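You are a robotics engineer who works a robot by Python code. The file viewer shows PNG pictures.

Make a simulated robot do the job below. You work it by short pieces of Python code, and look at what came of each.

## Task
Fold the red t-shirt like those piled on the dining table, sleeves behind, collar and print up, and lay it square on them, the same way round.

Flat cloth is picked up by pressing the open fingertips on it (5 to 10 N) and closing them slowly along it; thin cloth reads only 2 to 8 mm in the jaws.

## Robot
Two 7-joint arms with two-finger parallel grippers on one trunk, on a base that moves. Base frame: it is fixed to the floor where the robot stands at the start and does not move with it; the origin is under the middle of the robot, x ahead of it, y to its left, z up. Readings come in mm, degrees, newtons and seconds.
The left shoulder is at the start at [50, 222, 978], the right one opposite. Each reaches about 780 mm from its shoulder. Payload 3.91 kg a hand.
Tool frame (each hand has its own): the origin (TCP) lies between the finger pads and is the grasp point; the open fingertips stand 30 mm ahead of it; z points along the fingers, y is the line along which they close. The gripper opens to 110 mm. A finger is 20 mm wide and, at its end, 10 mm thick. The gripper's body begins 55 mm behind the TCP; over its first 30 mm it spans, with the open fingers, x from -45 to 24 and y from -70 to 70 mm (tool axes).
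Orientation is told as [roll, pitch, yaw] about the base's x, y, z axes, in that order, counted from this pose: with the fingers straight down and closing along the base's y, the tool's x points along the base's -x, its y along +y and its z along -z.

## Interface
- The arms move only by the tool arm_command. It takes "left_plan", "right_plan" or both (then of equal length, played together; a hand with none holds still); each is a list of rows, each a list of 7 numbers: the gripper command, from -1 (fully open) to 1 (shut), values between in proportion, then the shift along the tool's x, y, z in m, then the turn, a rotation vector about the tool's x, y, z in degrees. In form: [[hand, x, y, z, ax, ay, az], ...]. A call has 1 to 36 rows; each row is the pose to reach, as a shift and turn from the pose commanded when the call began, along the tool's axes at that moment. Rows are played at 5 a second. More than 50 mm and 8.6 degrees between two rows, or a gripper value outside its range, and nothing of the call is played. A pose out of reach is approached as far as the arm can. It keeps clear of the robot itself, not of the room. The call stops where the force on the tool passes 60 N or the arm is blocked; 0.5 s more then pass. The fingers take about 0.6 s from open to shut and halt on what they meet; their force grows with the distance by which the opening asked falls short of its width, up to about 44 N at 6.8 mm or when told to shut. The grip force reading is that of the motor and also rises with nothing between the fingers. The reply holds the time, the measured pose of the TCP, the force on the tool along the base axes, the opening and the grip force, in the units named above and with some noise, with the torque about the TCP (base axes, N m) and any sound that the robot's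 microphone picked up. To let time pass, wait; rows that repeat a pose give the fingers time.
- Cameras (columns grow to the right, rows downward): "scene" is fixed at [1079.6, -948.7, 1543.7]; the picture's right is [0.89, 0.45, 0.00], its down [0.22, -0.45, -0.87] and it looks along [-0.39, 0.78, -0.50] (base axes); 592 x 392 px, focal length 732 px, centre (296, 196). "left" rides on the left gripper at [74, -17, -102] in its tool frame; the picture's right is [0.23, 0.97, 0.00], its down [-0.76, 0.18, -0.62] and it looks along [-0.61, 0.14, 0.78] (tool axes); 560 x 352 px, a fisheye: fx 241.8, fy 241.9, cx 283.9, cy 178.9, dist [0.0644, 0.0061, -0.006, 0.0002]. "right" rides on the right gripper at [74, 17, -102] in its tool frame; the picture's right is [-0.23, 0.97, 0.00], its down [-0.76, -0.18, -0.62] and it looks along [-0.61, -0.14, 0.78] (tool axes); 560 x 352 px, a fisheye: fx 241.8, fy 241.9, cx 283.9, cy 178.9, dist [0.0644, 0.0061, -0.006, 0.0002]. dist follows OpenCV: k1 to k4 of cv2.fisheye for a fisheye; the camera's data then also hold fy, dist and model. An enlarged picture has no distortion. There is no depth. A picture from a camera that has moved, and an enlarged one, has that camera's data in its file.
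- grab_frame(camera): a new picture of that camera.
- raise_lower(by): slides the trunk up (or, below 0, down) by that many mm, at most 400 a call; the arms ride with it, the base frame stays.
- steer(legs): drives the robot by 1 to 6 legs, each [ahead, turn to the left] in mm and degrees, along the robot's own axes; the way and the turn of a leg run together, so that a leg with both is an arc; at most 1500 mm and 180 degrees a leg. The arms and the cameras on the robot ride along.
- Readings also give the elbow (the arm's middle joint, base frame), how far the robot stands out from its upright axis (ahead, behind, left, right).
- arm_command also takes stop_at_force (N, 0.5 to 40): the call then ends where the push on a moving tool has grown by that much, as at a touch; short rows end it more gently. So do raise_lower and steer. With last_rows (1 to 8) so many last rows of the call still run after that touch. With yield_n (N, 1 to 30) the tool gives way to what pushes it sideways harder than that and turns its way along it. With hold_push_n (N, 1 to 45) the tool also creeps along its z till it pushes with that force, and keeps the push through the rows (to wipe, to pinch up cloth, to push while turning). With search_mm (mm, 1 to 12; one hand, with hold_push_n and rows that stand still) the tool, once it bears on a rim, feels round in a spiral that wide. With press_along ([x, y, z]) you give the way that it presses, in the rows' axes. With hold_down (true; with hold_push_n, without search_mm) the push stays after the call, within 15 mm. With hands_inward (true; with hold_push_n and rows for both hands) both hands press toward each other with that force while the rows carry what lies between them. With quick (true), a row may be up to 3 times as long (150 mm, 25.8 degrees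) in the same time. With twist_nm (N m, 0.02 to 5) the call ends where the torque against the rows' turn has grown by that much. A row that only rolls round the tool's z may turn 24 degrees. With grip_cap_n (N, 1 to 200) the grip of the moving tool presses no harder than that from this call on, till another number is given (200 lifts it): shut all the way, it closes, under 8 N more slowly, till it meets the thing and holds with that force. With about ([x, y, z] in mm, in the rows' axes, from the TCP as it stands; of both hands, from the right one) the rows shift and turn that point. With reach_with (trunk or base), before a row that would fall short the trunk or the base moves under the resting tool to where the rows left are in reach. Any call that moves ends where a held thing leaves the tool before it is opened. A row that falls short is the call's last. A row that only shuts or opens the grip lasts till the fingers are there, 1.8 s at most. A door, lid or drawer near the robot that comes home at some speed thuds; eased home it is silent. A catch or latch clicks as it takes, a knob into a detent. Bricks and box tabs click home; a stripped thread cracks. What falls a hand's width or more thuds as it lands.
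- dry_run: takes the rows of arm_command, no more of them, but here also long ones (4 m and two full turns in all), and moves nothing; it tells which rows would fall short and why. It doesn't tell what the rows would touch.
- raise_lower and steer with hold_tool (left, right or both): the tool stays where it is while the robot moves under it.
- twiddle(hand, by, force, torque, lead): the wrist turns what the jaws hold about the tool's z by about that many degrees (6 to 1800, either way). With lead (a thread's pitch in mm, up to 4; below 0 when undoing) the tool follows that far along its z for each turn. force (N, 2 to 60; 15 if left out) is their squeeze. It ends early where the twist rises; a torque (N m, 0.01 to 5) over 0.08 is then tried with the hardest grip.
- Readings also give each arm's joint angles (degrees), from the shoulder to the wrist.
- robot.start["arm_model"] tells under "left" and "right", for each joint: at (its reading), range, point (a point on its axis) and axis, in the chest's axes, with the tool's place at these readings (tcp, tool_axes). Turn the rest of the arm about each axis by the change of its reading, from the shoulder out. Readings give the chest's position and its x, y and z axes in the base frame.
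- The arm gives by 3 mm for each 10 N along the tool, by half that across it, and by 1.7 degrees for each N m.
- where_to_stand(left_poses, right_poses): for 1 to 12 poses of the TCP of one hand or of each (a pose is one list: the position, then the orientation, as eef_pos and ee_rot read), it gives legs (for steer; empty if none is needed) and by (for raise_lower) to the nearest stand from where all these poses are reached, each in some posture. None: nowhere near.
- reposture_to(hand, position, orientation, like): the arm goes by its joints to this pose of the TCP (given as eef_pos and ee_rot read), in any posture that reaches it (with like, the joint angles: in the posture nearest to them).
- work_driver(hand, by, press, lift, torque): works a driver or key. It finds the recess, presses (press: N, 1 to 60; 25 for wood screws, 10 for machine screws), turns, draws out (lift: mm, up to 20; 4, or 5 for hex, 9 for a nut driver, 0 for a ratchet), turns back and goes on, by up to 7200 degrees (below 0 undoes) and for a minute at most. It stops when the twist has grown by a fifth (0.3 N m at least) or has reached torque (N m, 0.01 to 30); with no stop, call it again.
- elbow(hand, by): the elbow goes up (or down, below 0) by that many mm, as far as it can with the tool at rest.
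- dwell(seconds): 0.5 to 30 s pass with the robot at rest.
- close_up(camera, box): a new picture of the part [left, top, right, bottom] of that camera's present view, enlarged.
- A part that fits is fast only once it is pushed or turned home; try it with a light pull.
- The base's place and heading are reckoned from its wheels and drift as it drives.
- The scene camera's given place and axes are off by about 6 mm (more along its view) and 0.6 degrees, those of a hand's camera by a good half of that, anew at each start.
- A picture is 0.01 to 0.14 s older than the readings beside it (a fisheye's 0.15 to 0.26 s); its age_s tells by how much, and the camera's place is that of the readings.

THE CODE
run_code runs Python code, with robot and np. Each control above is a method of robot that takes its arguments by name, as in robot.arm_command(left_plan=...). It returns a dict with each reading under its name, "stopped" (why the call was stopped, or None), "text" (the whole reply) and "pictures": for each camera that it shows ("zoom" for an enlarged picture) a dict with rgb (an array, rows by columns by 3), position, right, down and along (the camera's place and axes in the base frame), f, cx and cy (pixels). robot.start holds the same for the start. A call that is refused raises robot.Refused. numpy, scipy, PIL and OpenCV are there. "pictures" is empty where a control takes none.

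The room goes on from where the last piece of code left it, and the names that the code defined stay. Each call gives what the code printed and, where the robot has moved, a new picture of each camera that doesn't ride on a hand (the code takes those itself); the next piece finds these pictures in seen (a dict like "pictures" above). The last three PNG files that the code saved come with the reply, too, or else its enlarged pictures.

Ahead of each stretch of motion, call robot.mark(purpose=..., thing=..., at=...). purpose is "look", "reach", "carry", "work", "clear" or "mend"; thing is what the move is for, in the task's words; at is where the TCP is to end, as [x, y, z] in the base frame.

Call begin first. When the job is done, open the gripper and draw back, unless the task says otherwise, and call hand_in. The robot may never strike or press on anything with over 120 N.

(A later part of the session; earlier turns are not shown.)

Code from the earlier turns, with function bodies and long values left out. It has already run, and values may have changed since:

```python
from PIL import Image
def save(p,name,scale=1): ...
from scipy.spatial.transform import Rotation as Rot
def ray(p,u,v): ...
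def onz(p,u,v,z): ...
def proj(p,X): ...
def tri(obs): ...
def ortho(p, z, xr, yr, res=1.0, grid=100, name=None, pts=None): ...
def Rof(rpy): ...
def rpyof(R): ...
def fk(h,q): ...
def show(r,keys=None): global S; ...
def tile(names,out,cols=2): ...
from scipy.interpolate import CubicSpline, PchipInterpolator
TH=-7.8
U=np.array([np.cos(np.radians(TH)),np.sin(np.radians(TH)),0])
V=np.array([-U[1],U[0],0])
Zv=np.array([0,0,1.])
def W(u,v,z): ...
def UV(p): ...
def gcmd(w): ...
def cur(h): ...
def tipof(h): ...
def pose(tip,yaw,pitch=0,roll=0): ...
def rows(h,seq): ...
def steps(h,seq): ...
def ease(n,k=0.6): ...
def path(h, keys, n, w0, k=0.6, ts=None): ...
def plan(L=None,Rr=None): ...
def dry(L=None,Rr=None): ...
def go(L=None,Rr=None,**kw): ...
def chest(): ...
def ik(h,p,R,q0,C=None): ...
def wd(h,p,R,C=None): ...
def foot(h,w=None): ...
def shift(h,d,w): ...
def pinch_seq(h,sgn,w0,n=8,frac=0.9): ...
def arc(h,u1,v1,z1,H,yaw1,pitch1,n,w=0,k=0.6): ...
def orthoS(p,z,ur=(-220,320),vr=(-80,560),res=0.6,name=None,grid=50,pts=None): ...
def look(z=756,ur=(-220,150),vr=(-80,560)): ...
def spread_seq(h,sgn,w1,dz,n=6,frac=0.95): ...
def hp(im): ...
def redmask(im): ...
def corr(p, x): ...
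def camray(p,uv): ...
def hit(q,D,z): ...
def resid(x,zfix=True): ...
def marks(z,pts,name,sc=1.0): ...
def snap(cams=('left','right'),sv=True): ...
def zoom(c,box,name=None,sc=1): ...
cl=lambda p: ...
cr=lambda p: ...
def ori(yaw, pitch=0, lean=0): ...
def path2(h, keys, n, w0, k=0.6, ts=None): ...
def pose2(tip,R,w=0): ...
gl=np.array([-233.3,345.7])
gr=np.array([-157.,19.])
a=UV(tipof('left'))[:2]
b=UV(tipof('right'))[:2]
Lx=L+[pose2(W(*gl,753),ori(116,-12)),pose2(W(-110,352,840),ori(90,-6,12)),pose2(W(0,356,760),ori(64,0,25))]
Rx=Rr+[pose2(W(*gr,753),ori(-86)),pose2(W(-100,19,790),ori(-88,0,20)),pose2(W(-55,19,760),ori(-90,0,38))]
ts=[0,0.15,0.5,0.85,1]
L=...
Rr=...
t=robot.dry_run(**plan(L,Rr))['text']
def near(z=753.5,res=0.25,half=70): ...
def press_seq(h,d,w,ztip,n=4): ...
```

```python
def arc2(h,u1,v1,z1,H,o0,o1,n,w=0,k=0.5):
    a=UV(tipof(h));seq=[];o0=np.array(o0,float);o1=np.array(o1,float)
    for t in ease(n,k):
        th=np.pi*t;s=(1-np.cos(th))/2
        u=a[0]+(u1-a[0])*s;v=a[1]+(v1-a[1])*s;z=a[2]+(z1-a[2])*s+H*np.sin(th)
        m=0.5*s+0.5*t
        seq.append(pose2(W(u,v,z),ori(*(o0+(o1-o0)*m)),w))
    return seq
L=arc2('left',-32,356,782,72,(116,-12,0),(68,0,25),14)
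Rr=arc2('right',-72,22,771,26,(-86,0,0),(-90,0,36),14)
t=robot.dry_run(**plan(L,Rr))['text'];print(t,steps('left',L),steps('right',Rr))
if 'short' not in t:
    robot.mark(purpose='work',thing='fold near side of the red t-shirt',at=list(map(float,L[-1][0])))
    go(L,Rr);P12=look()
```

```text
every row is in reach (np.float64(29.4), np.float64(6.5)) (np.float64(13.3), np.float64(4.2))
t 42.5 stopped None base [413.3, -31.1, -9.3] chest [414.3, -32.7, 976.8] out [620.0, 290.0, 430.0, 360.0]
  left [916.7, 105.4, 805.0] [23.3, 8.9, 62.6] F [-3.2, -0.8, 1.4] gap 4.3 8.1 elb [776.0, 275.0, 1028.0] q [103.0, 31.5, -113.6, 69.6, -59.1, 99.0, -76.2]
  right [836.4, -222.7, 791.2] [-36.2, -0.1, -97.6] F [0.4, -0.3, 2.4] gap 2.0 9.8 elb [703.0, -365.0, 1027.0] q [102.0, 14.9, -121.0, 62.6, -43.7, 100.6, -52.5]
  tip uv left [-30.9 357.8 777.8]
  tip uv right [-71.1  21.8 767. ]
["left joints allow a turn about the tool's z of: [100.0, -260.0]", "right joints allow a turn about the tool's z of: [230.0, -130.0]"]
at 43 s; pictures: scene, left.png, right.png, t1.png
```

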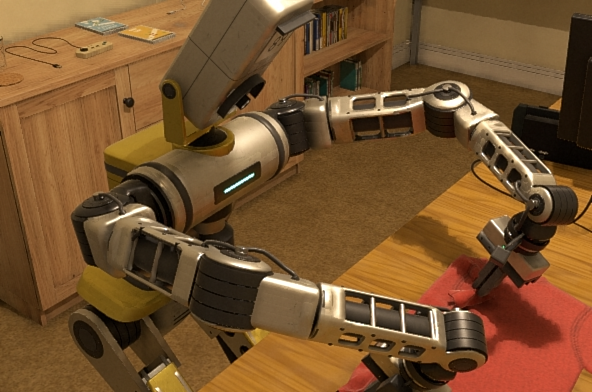

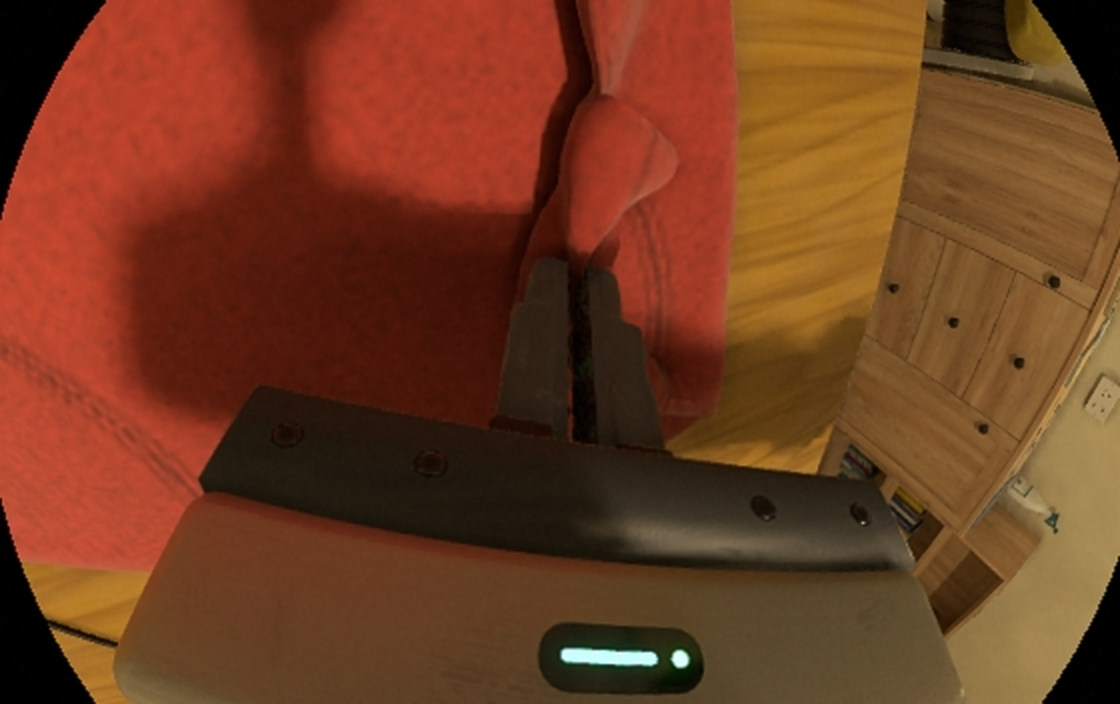

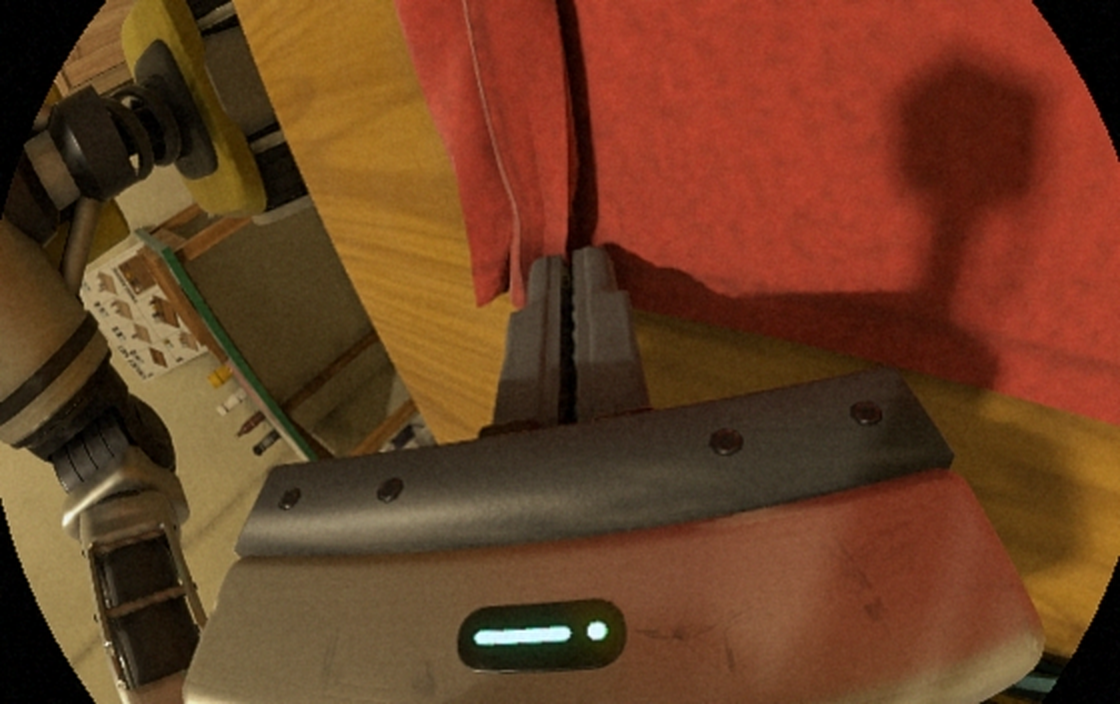

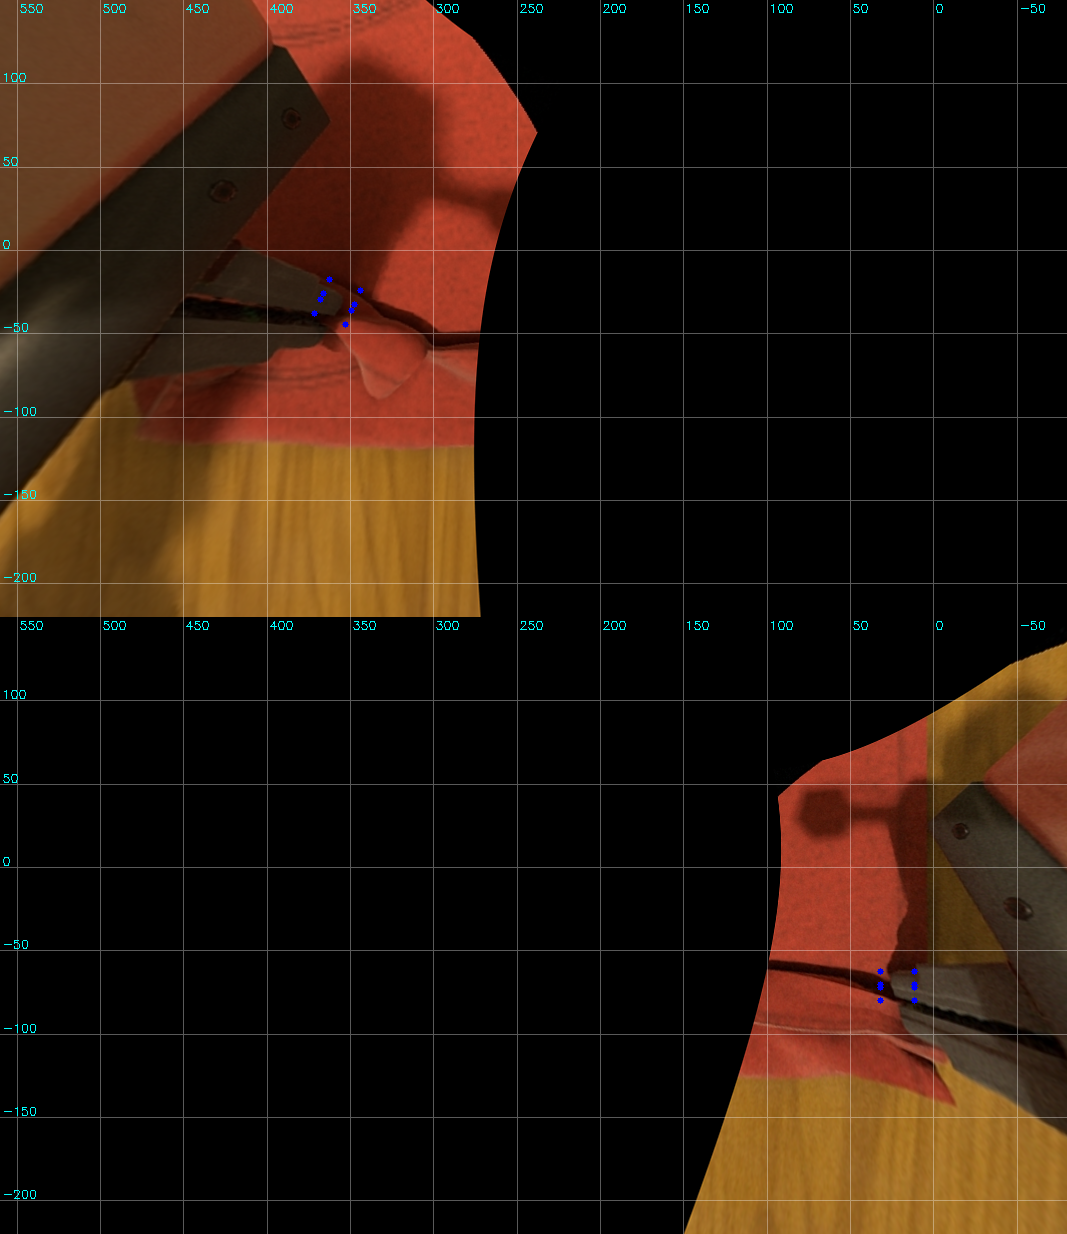

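```python
zoom('left',[220,0,400,220],'z1.png',1.5);zoom('right',[170,0,350,190],'z2.png',1.5)
sc=zoom('scene',[320,230,580,392],'z3.png',1.8)
```

```text
at 44 s; pictures: z1.png, z2.png, z3.png
```

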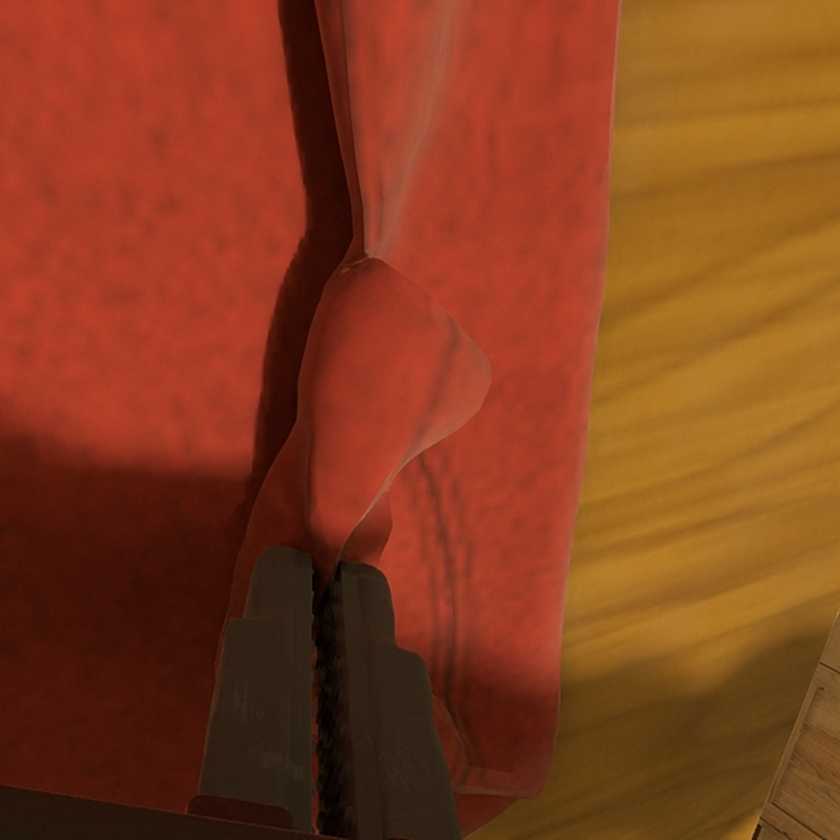

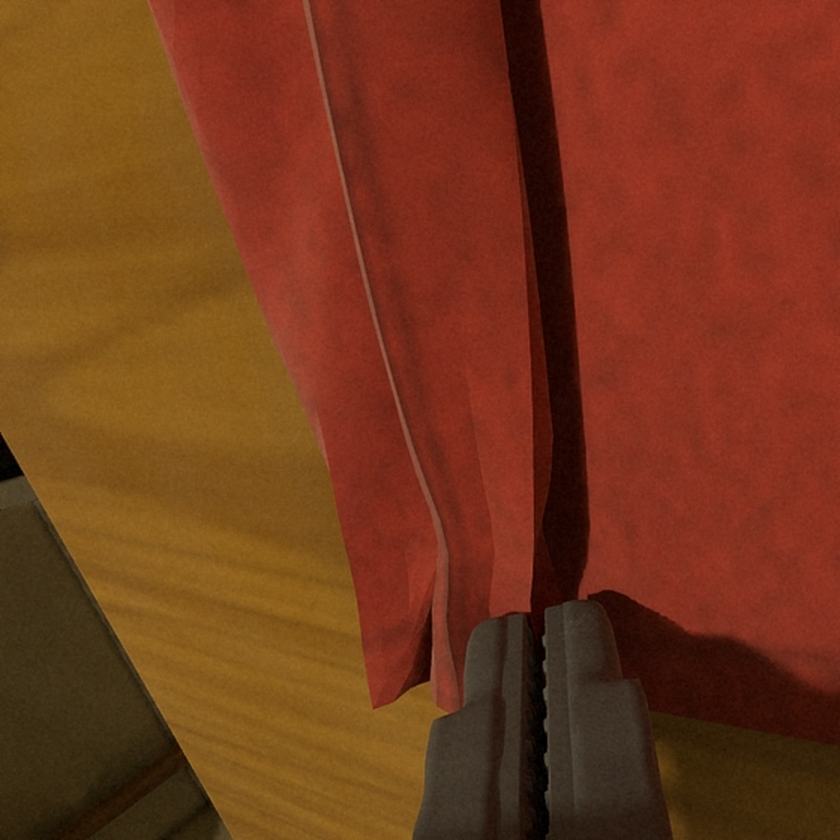

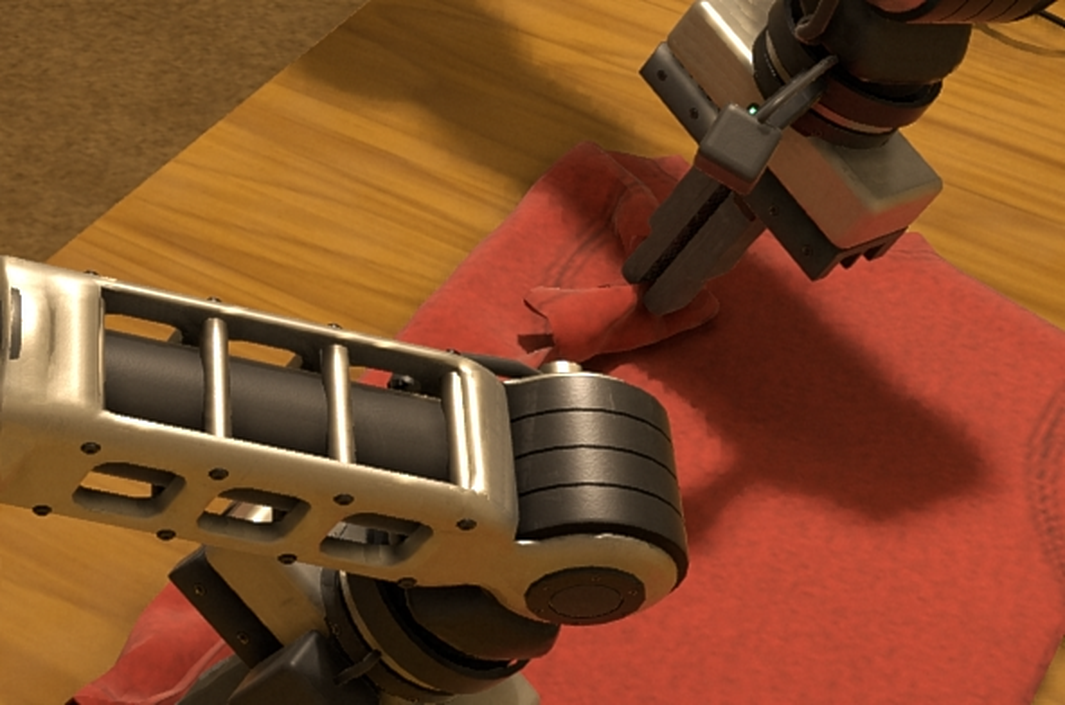

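```python
L=path2('left',[(W(-4,358,774),ori(66,0,28),0)],5,0)
Rr=path2('right',[(W(-47,21,766),ori(-90,0,40),0)],5,0)
t=robot.dry_run(**plan(L,Rr))['text'];print(t,steps('left',L),steps('right',Rr))
if 'short' not in t:
    go(L,Rr);P13=look(757)
    sc=zoom('scene',[320,230,580,392],'z3.png',1.8)
```

```text
every row is in reach (np.float64(7.6), np.float64(1.1)) (np.float64(6.8), np.float64(1.0))
t 45.5 stopped None base [413.3, -31.1, -9.3] chest [414.2, -32.7, 976.8] out [650.0, 290.0, 400.0, 320.0]
  left [943.9, 101.2, 801.2] [26.0, 10.8, 60.6] F [-2.3, -1.7, -0.3] gap 4.3 7.5 elb [789.0, 238.0, 1014.0] q [99.2, 24.0, -113.0, 53.6, -58.8, 104.8, -85.9]
  right [861.8, -226.4, 789.8] [-40.0, -0.1, -97.8] F [-0.7, -0.8, 1.6] gap 2.0 10.2 elb [716.0, -332.0, 1003.0] q [97.0, 8.1, -120.8, 44.9, -43.4, 109.6, -59.3]
  tip uv left [ -4.9 357.5 774.7]
  tip uv right [-47.   21.6 766.8]
["left joints allow a turn about the tool's z of: [90.0, -270.0]", "right joints allow a turn about the tool's z of: [240.0, -110.0]"]
at 48 s; pictures: scene, right.png, t1.png, z3.png
```

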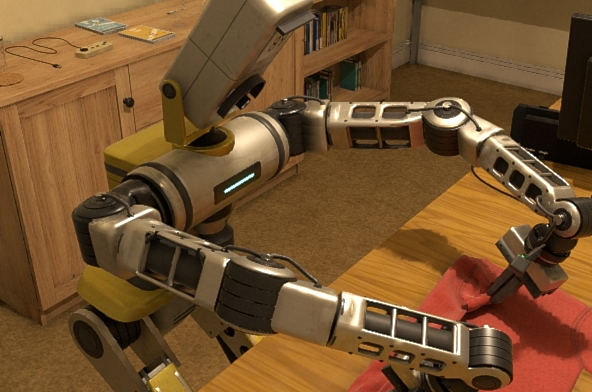

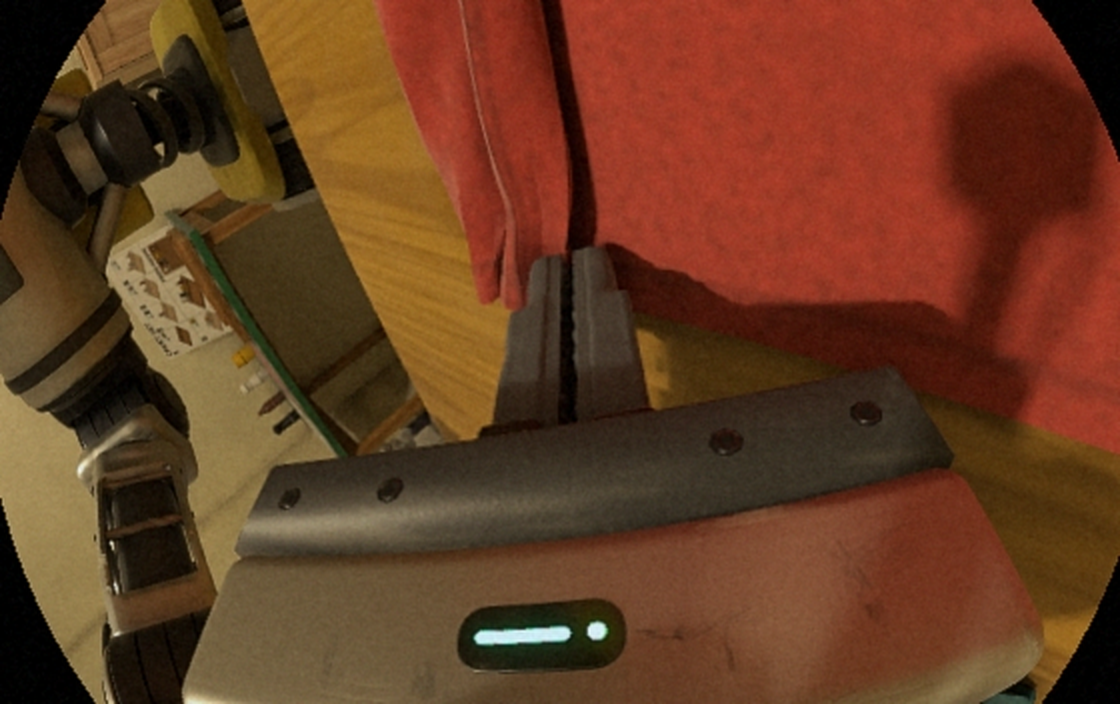

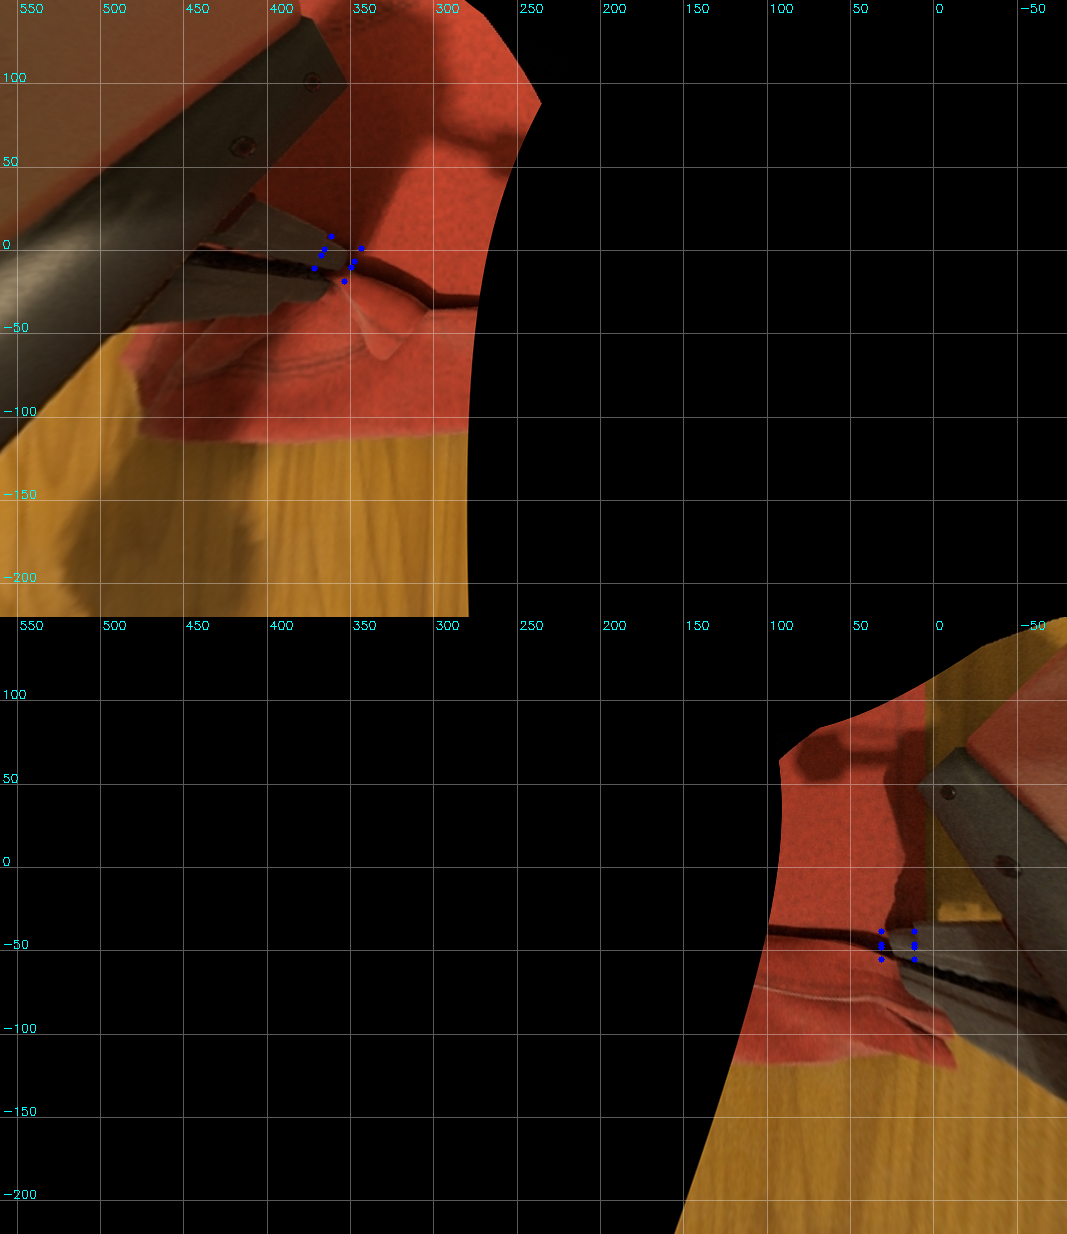

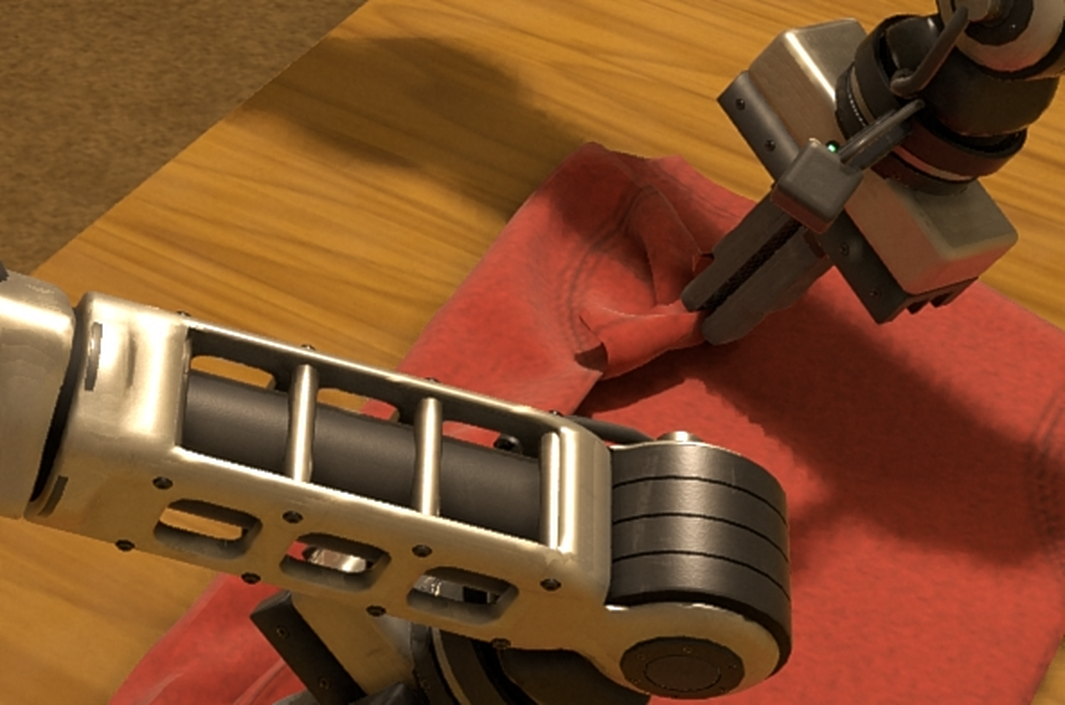

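```python
L=path2('left',[(W(5,358,770),ori(66,0,28),0)],3,0)+[pose2(W(8,357,768),ori(66,0,25),12),pose2(W(13,355,767),ori(66,0,21),24),pose2(W(18,353,766),ori(66,0,17),30)]
Rr=path2('right',[(W(-36,21,765),ori(-90,0,38),0)],3,0)+[pose2(W(-33,21,766),ori(-90,0,32),12),pose2(W(-27,21,767),ori(-90,0,25),24),pose2(W(-21,21,766),ori(-90,0,18),30)]
t=robot.dry_run(**plan(L,Rr))['text'];print(t,steps('left',L),steps('right',Rr))
if 'short' not in t:
    go(L,Rr);P14=look(757)
    sc=zoom('scene',[320,230,580,392],'z3.png',1.8)
    tile(['left.png','right.png'],'t2.png',1);Image.open('t1.png').save('t1.png')
```

```text
every row is in reach (np.float64(4.8), np.float64(4.0)) (np.float64(4.4), np.float64(7.0))
t 49.3 stopped None base [413.3, -31.1, -9.3] chest [414.4, -32.6, 977.4] out [630.0, 290.0, 410.0, 370.0]
  left [961.2, 95.1, 794.5] [15.7, 6.8, 58.9] F [-2.0, -1.5, 1.2] gap 29.7 0.0 elb [785.0, 253.0, 1022.0] q [100.9, 27.1, -112.6, 60.8, -63.9, 94.4, -83.0]
  right [877.4, -230.2, 793.9] [-17.8, 0.0, -98.0] F [-1.4, -0.5, 2.0] gap 30.0 0.1 elb [693.0, -374.0, 1055.0] q [107.7, 16.8, -123.3, 68.3, -51.1, 85.7, -51.4]
  tip uv left [ 18.3 353.7 765.8]
  tip uv right [-20.9  20.  765.3]
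["left joints allow a turn about the tool's z of: [90.0, -260.0]", "right joints allow a turn about the tool's z of: [230.0, -120.0]"]
at 50 s; pictures: scene, z3.png, t2.png, t1.png
```

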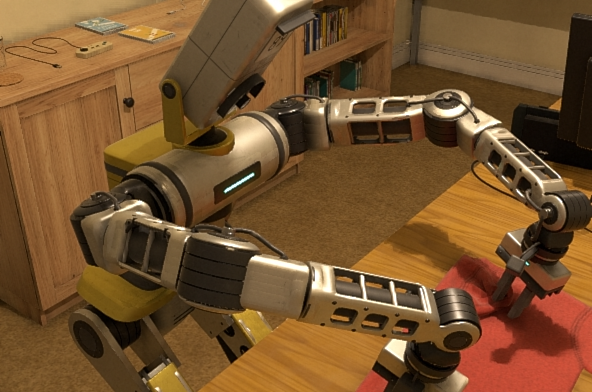

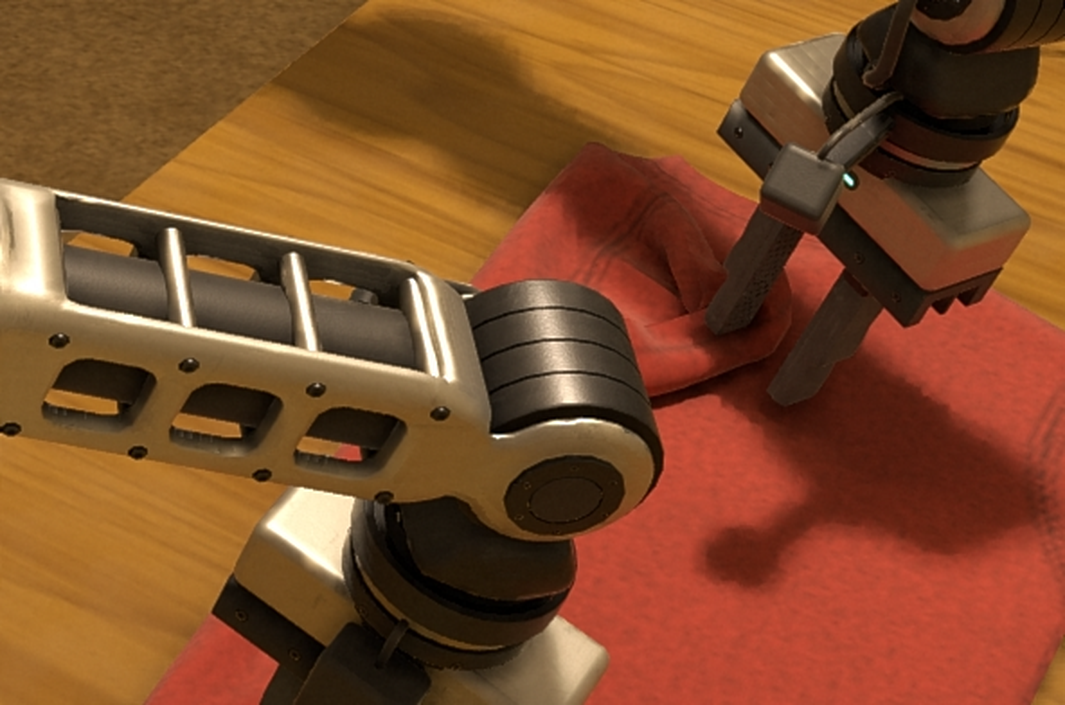

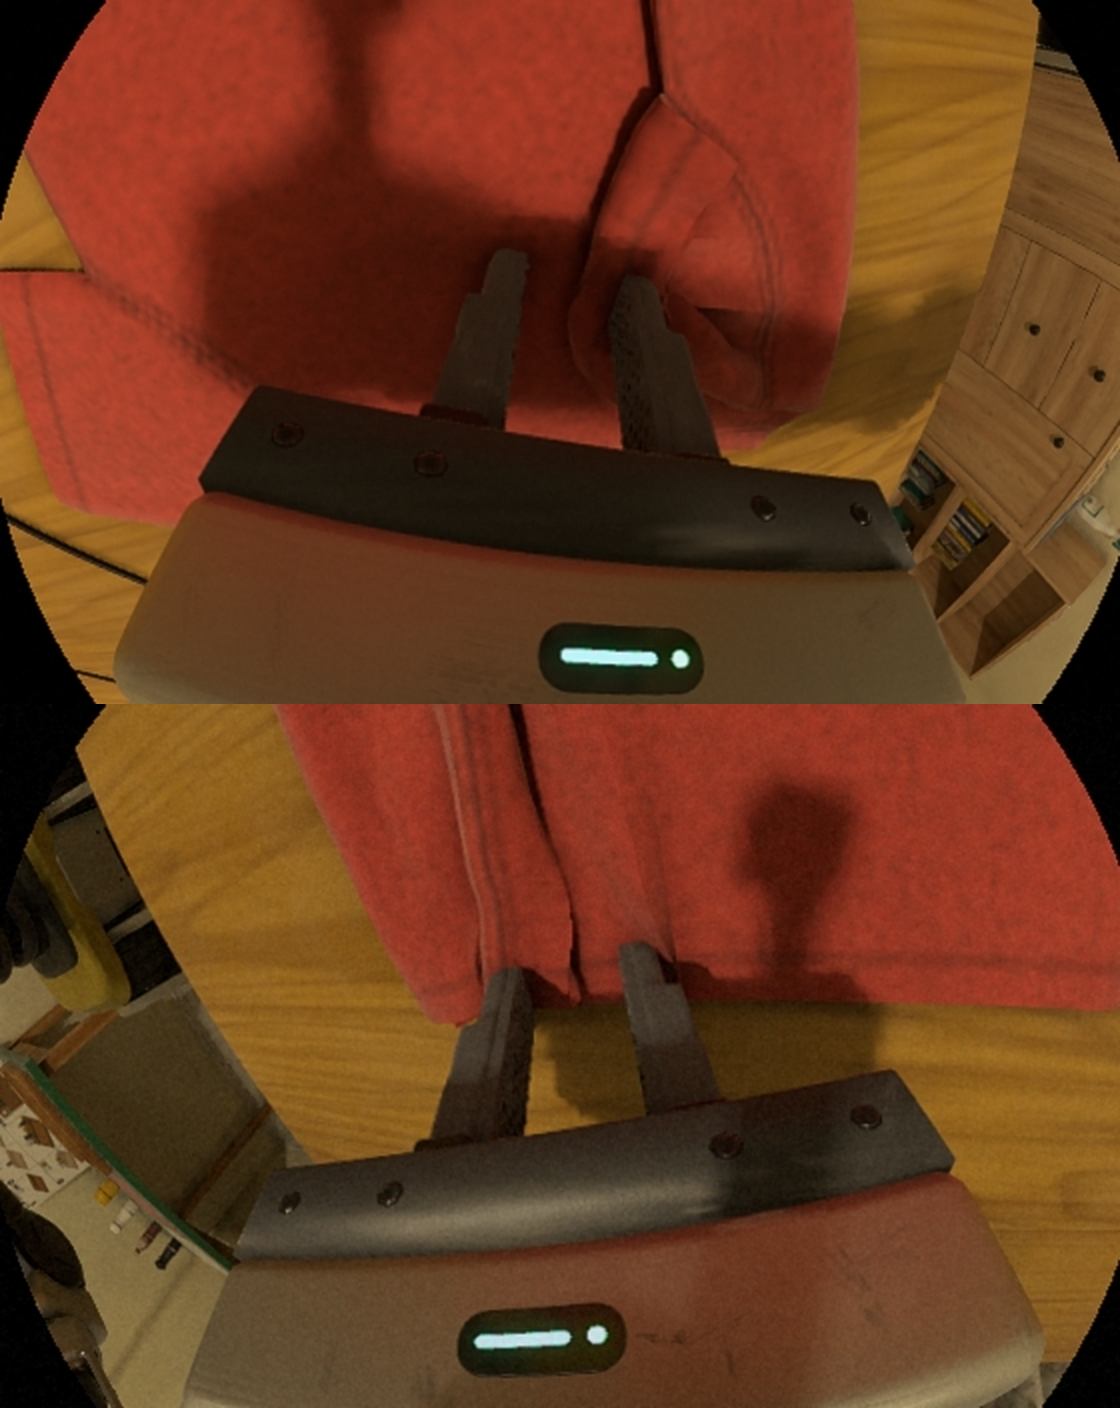

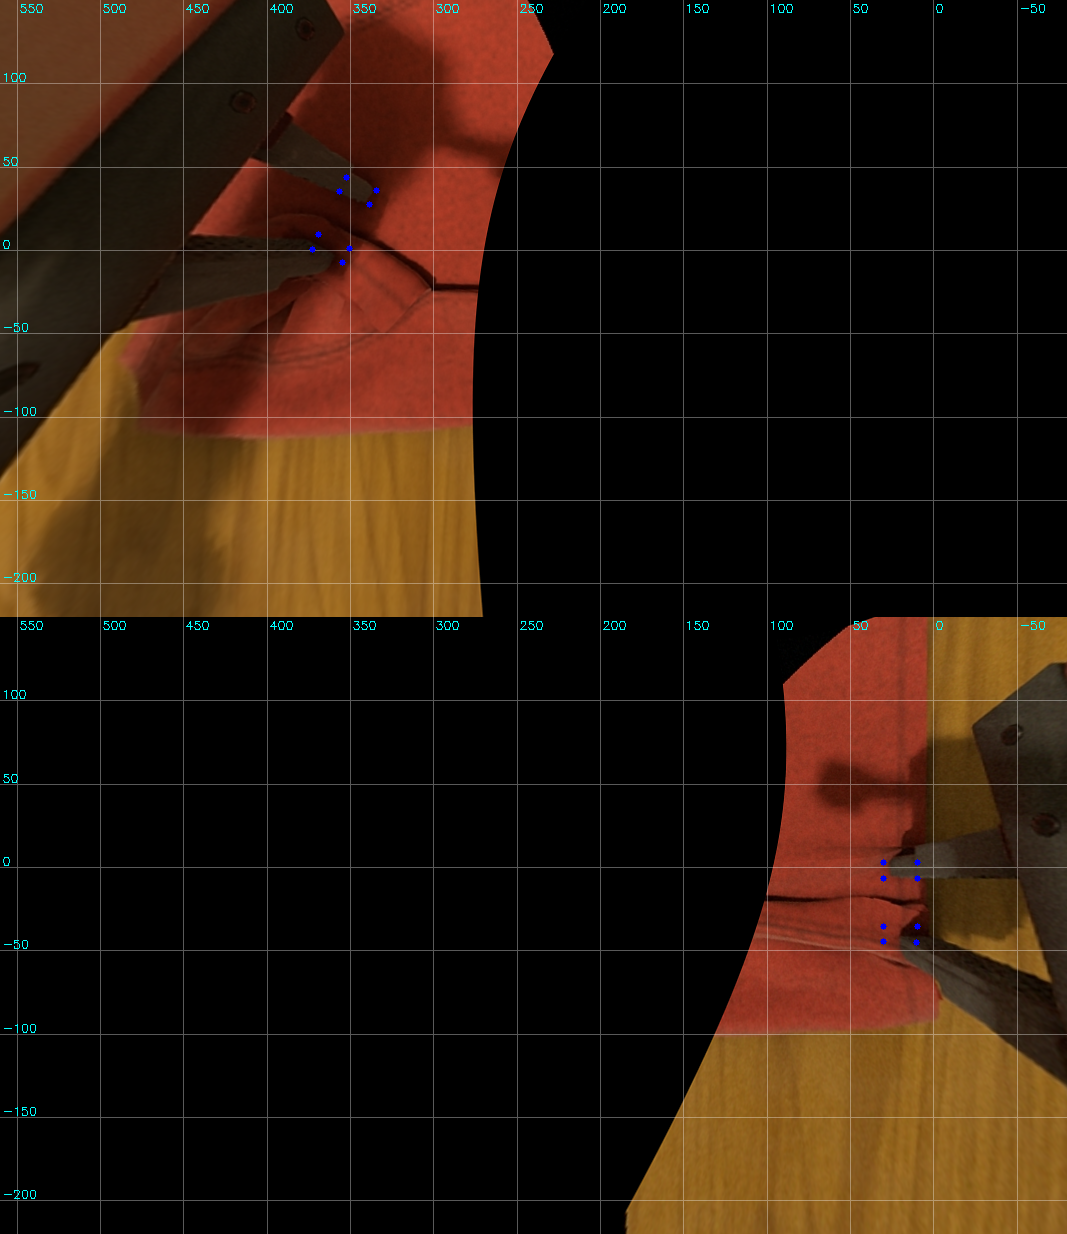

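```python
orthoS(P14['left'],753,(40,320),(220,500),0.5,name='a.png',grid=20)
orthoS(P14['right'],753,(0,280),(-60,220),0.5,name='b.png',grid=20)
tile(['a.png','b.png'],'t1.png')
c,Rc=chest()
print('axis',UV(c),'Lsh',UV(c+Rc@np.array([50,222.2,0])),'Rsh',UV(c+Rc@np.array([50,-222.2,0])))
# robot's own front seen by the hand cameras
for nm,(u,v) in dict(plate=(65,145)).items():
    o,d=ray(P14['right'],u,v);print(nm,UV(o),[np.round(UV(o+d*s)) for s in(350,400,450,500,550)])
```

```text
axis [-497.25561628  152.92959843  977.4       ] Lsh [-441.45623212  373.74460863  977.4       ] Rsh [-453.08926795  -70.50310659  977.4       ]
plate [ 36.88164262  92.38776771 888.70894954] [array([-294.,   47.,  784.]), array([-341.,   41.,  769.]), array([-388.,   34.,  754.]), array([-436.,   28.,  739.]), array([-483.,   21.,  724.])]
at 50 s; pictures: a.png, b.png, t1.png
```

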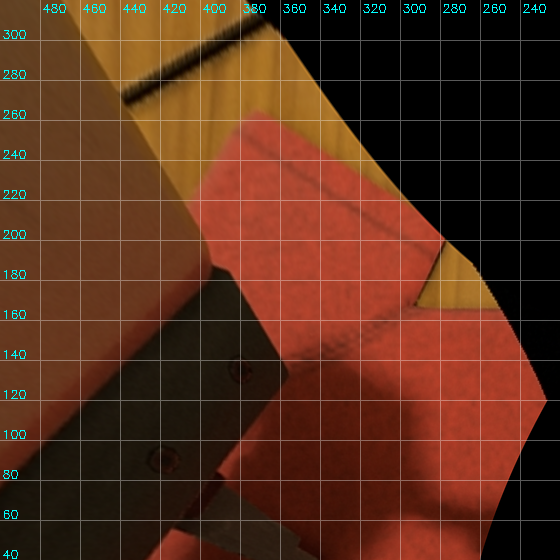

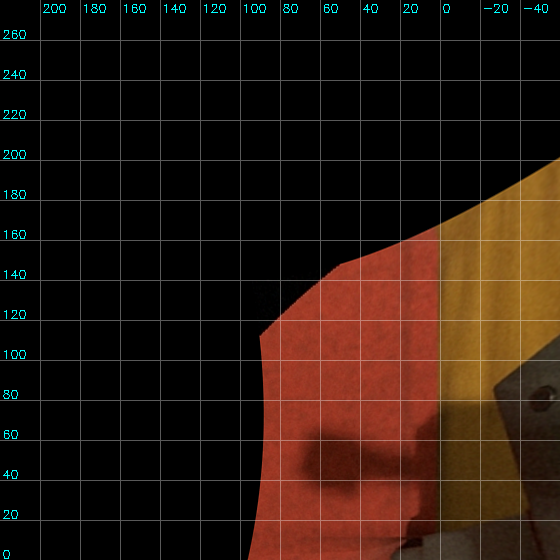

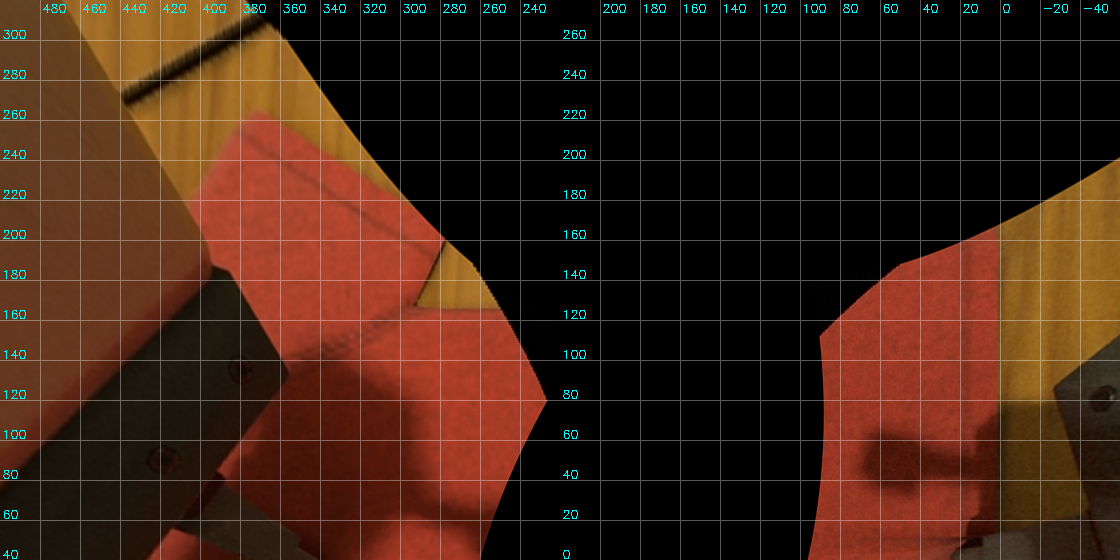

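```python
zl=zoom('left',[260,30,420,220],'z1.png',1.6);zr=zoom('right',[190,40,350,190],'z2.png',1.6)
sc=zoom('scene',[440,260,540,340],'z3.png',1.6)
```

```text
at 50 s; pictures: z1.png, z2.png, z3.png
```

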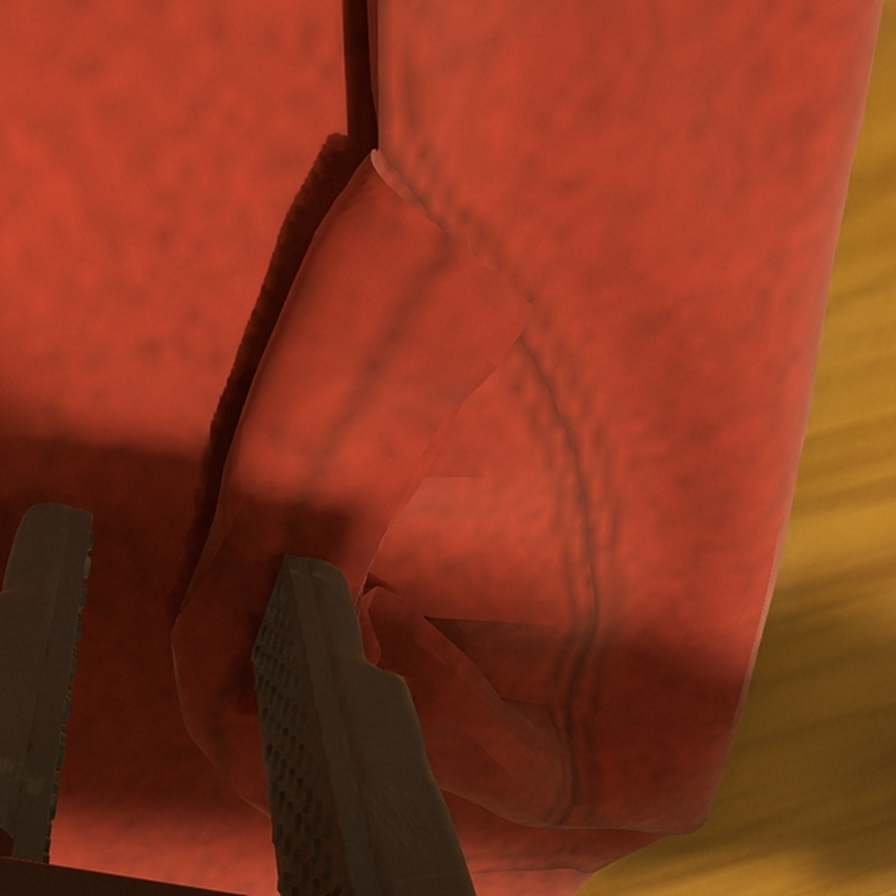

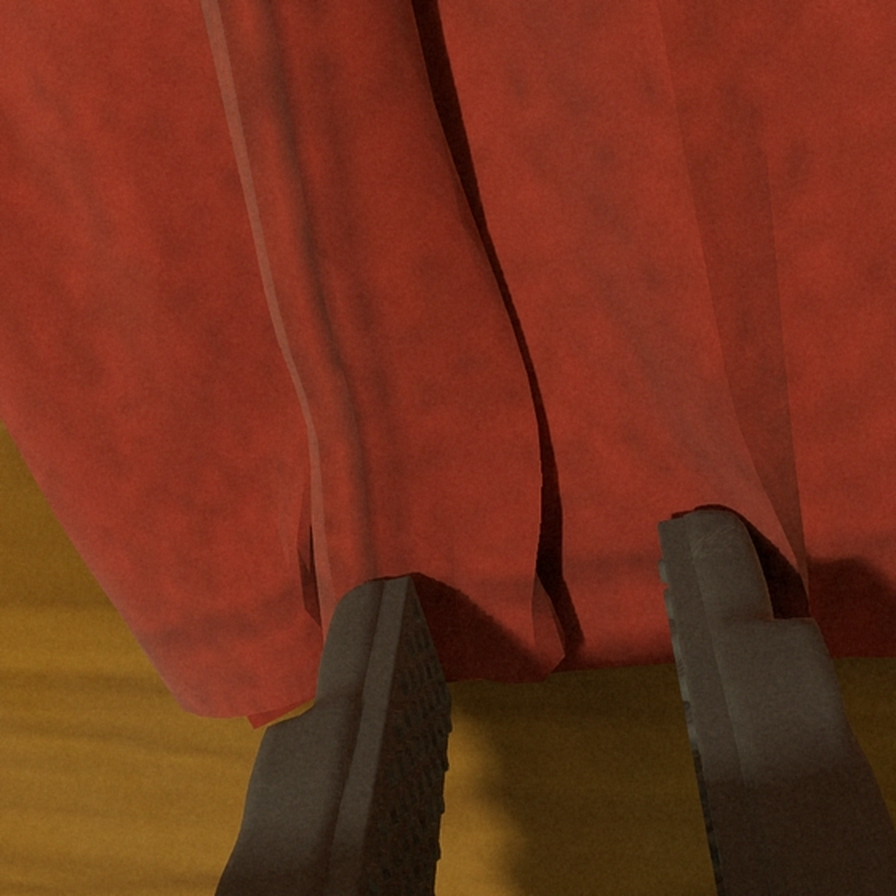

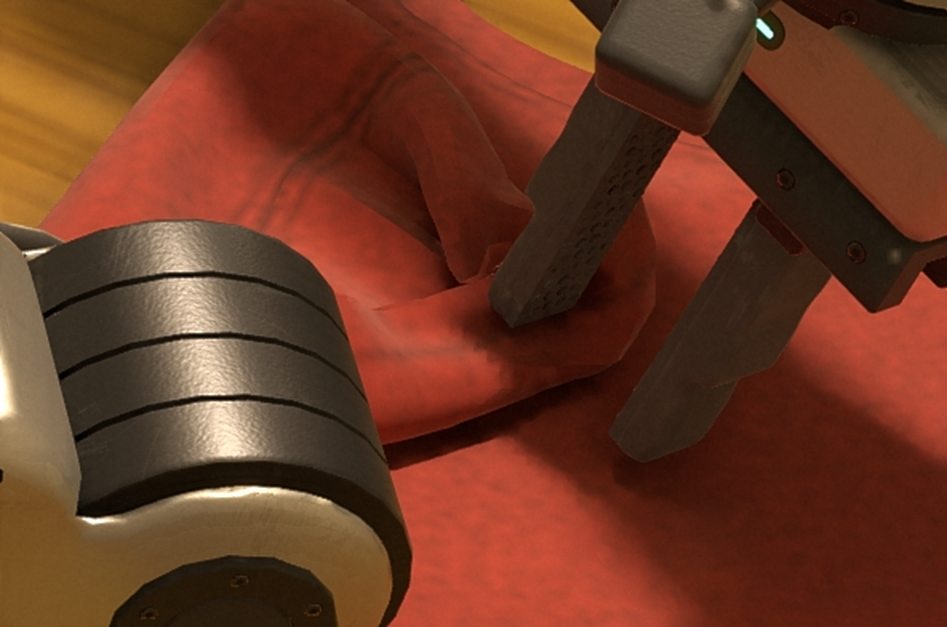

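```python
L=path2('left',[(W(24,349,762),ori(62,0,4),28),(W(56,329,762),ori(60,0,0),26),(W(85,325,785),ori(58,-8,0),24),(W(125,335,815),ori(57,-17,0),24)],13,30,0.4,[0,0.22,0.55,0.78,1])
Rr=path2('right',[(W(-15,21,785),ori(-90,0,10),28),(W(25,22,815),ori(-90,0,3),26),(W(75,22,820),ori(-90,0,0),24)],13,30,0.4)
t=robot.dry_run(**plan(L,Rr))['text'];print(t,steps('left',L),steps('right',Rr))
if 'short' not in t:
    robot.mark(purpose='work',thing='smooth the near sleeve of the red t-shirt and go on to the far side',at=list(map(float,L[-1][0])))
    go(L,Rr)
    robot.mark(purpose='reach',thing='far sleeve and hem corner of the red t-shirt',at=list(map(float,W(215,337,790))))
    r=robot.steer(legs=[[60,0]]);show(r)
    P15=look(754,(-140,320))
    sc=zoom('scene',[320,230,592,392],'z3.png',1.8)
    Image.open('t1.png').save('t1.png')
```

```text
every row is in reach (np.float64(15.6), np.float64(4.6)) (np.float64(12.3), np.float64(2.3))
t 52.7 stopped None base [413.3, -31.1, -9.3] chest [414.2, -32.8, 978.0] out [660.0, 290.0, 360.0, 340.0]
  left [1049.6, 56.8, 843.2] [0.0, -16.7, 49.5] F [-2.0, -0.9, 0.2] gap 23.8 0.0 elb [788.0, 193.0, 1052.0] q [106.3, 15.0, -116.3, 52.8, -81.0, 83.6, -86.9]
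  right [963.9, -240.1, 850.0] [-0.4, 0.1, -97.8] F [-0.9, 0.5, 0.6] gap 24.1 0.0 elb [698.0, -347.0, 1069.0] q [109.9, 11.6, -120.4, 53.5, -58.3, 82.4, -57.0]
  tip uv left [124.6 335.  814.5]
  tip uv right [ 75.1  22.  820. ]
["left joints allow a turn about the tool's z of: [80.0, -260.0]", "right joints allow a turn about the tool's z of: [230.0, -110.0]"]
t 53.9 stopped None base [473.4, -41.2, -9.7] chest [474.9, -42.5, 978.0] out [660.0, 290.0, 360.0, 340.0]
  left [1110.7, 46.8, 842.9] [0.0, -16.7, 49.4] F [0.6, 2.1, -1.0] gap 23.8 0.1 elb [849.0, 182.0, 1051.0] q [106.3, 15.0, -116.2, 52.6, -80.9, 83.6, -87.0]
  right [1024.4, -250.2, 849.9] [-0.4, 0.1, -97.8] F [-0.9, 0.1, 1.6] gap 24.1 0.0 elb [759.0, -357.0, 1069.0] q [110.0, 11.6, -120.4, 53.6, -58.3, 82.4, -57.0]
at 54 s; pictures: scene, right.png, z3.png, t1.png
```

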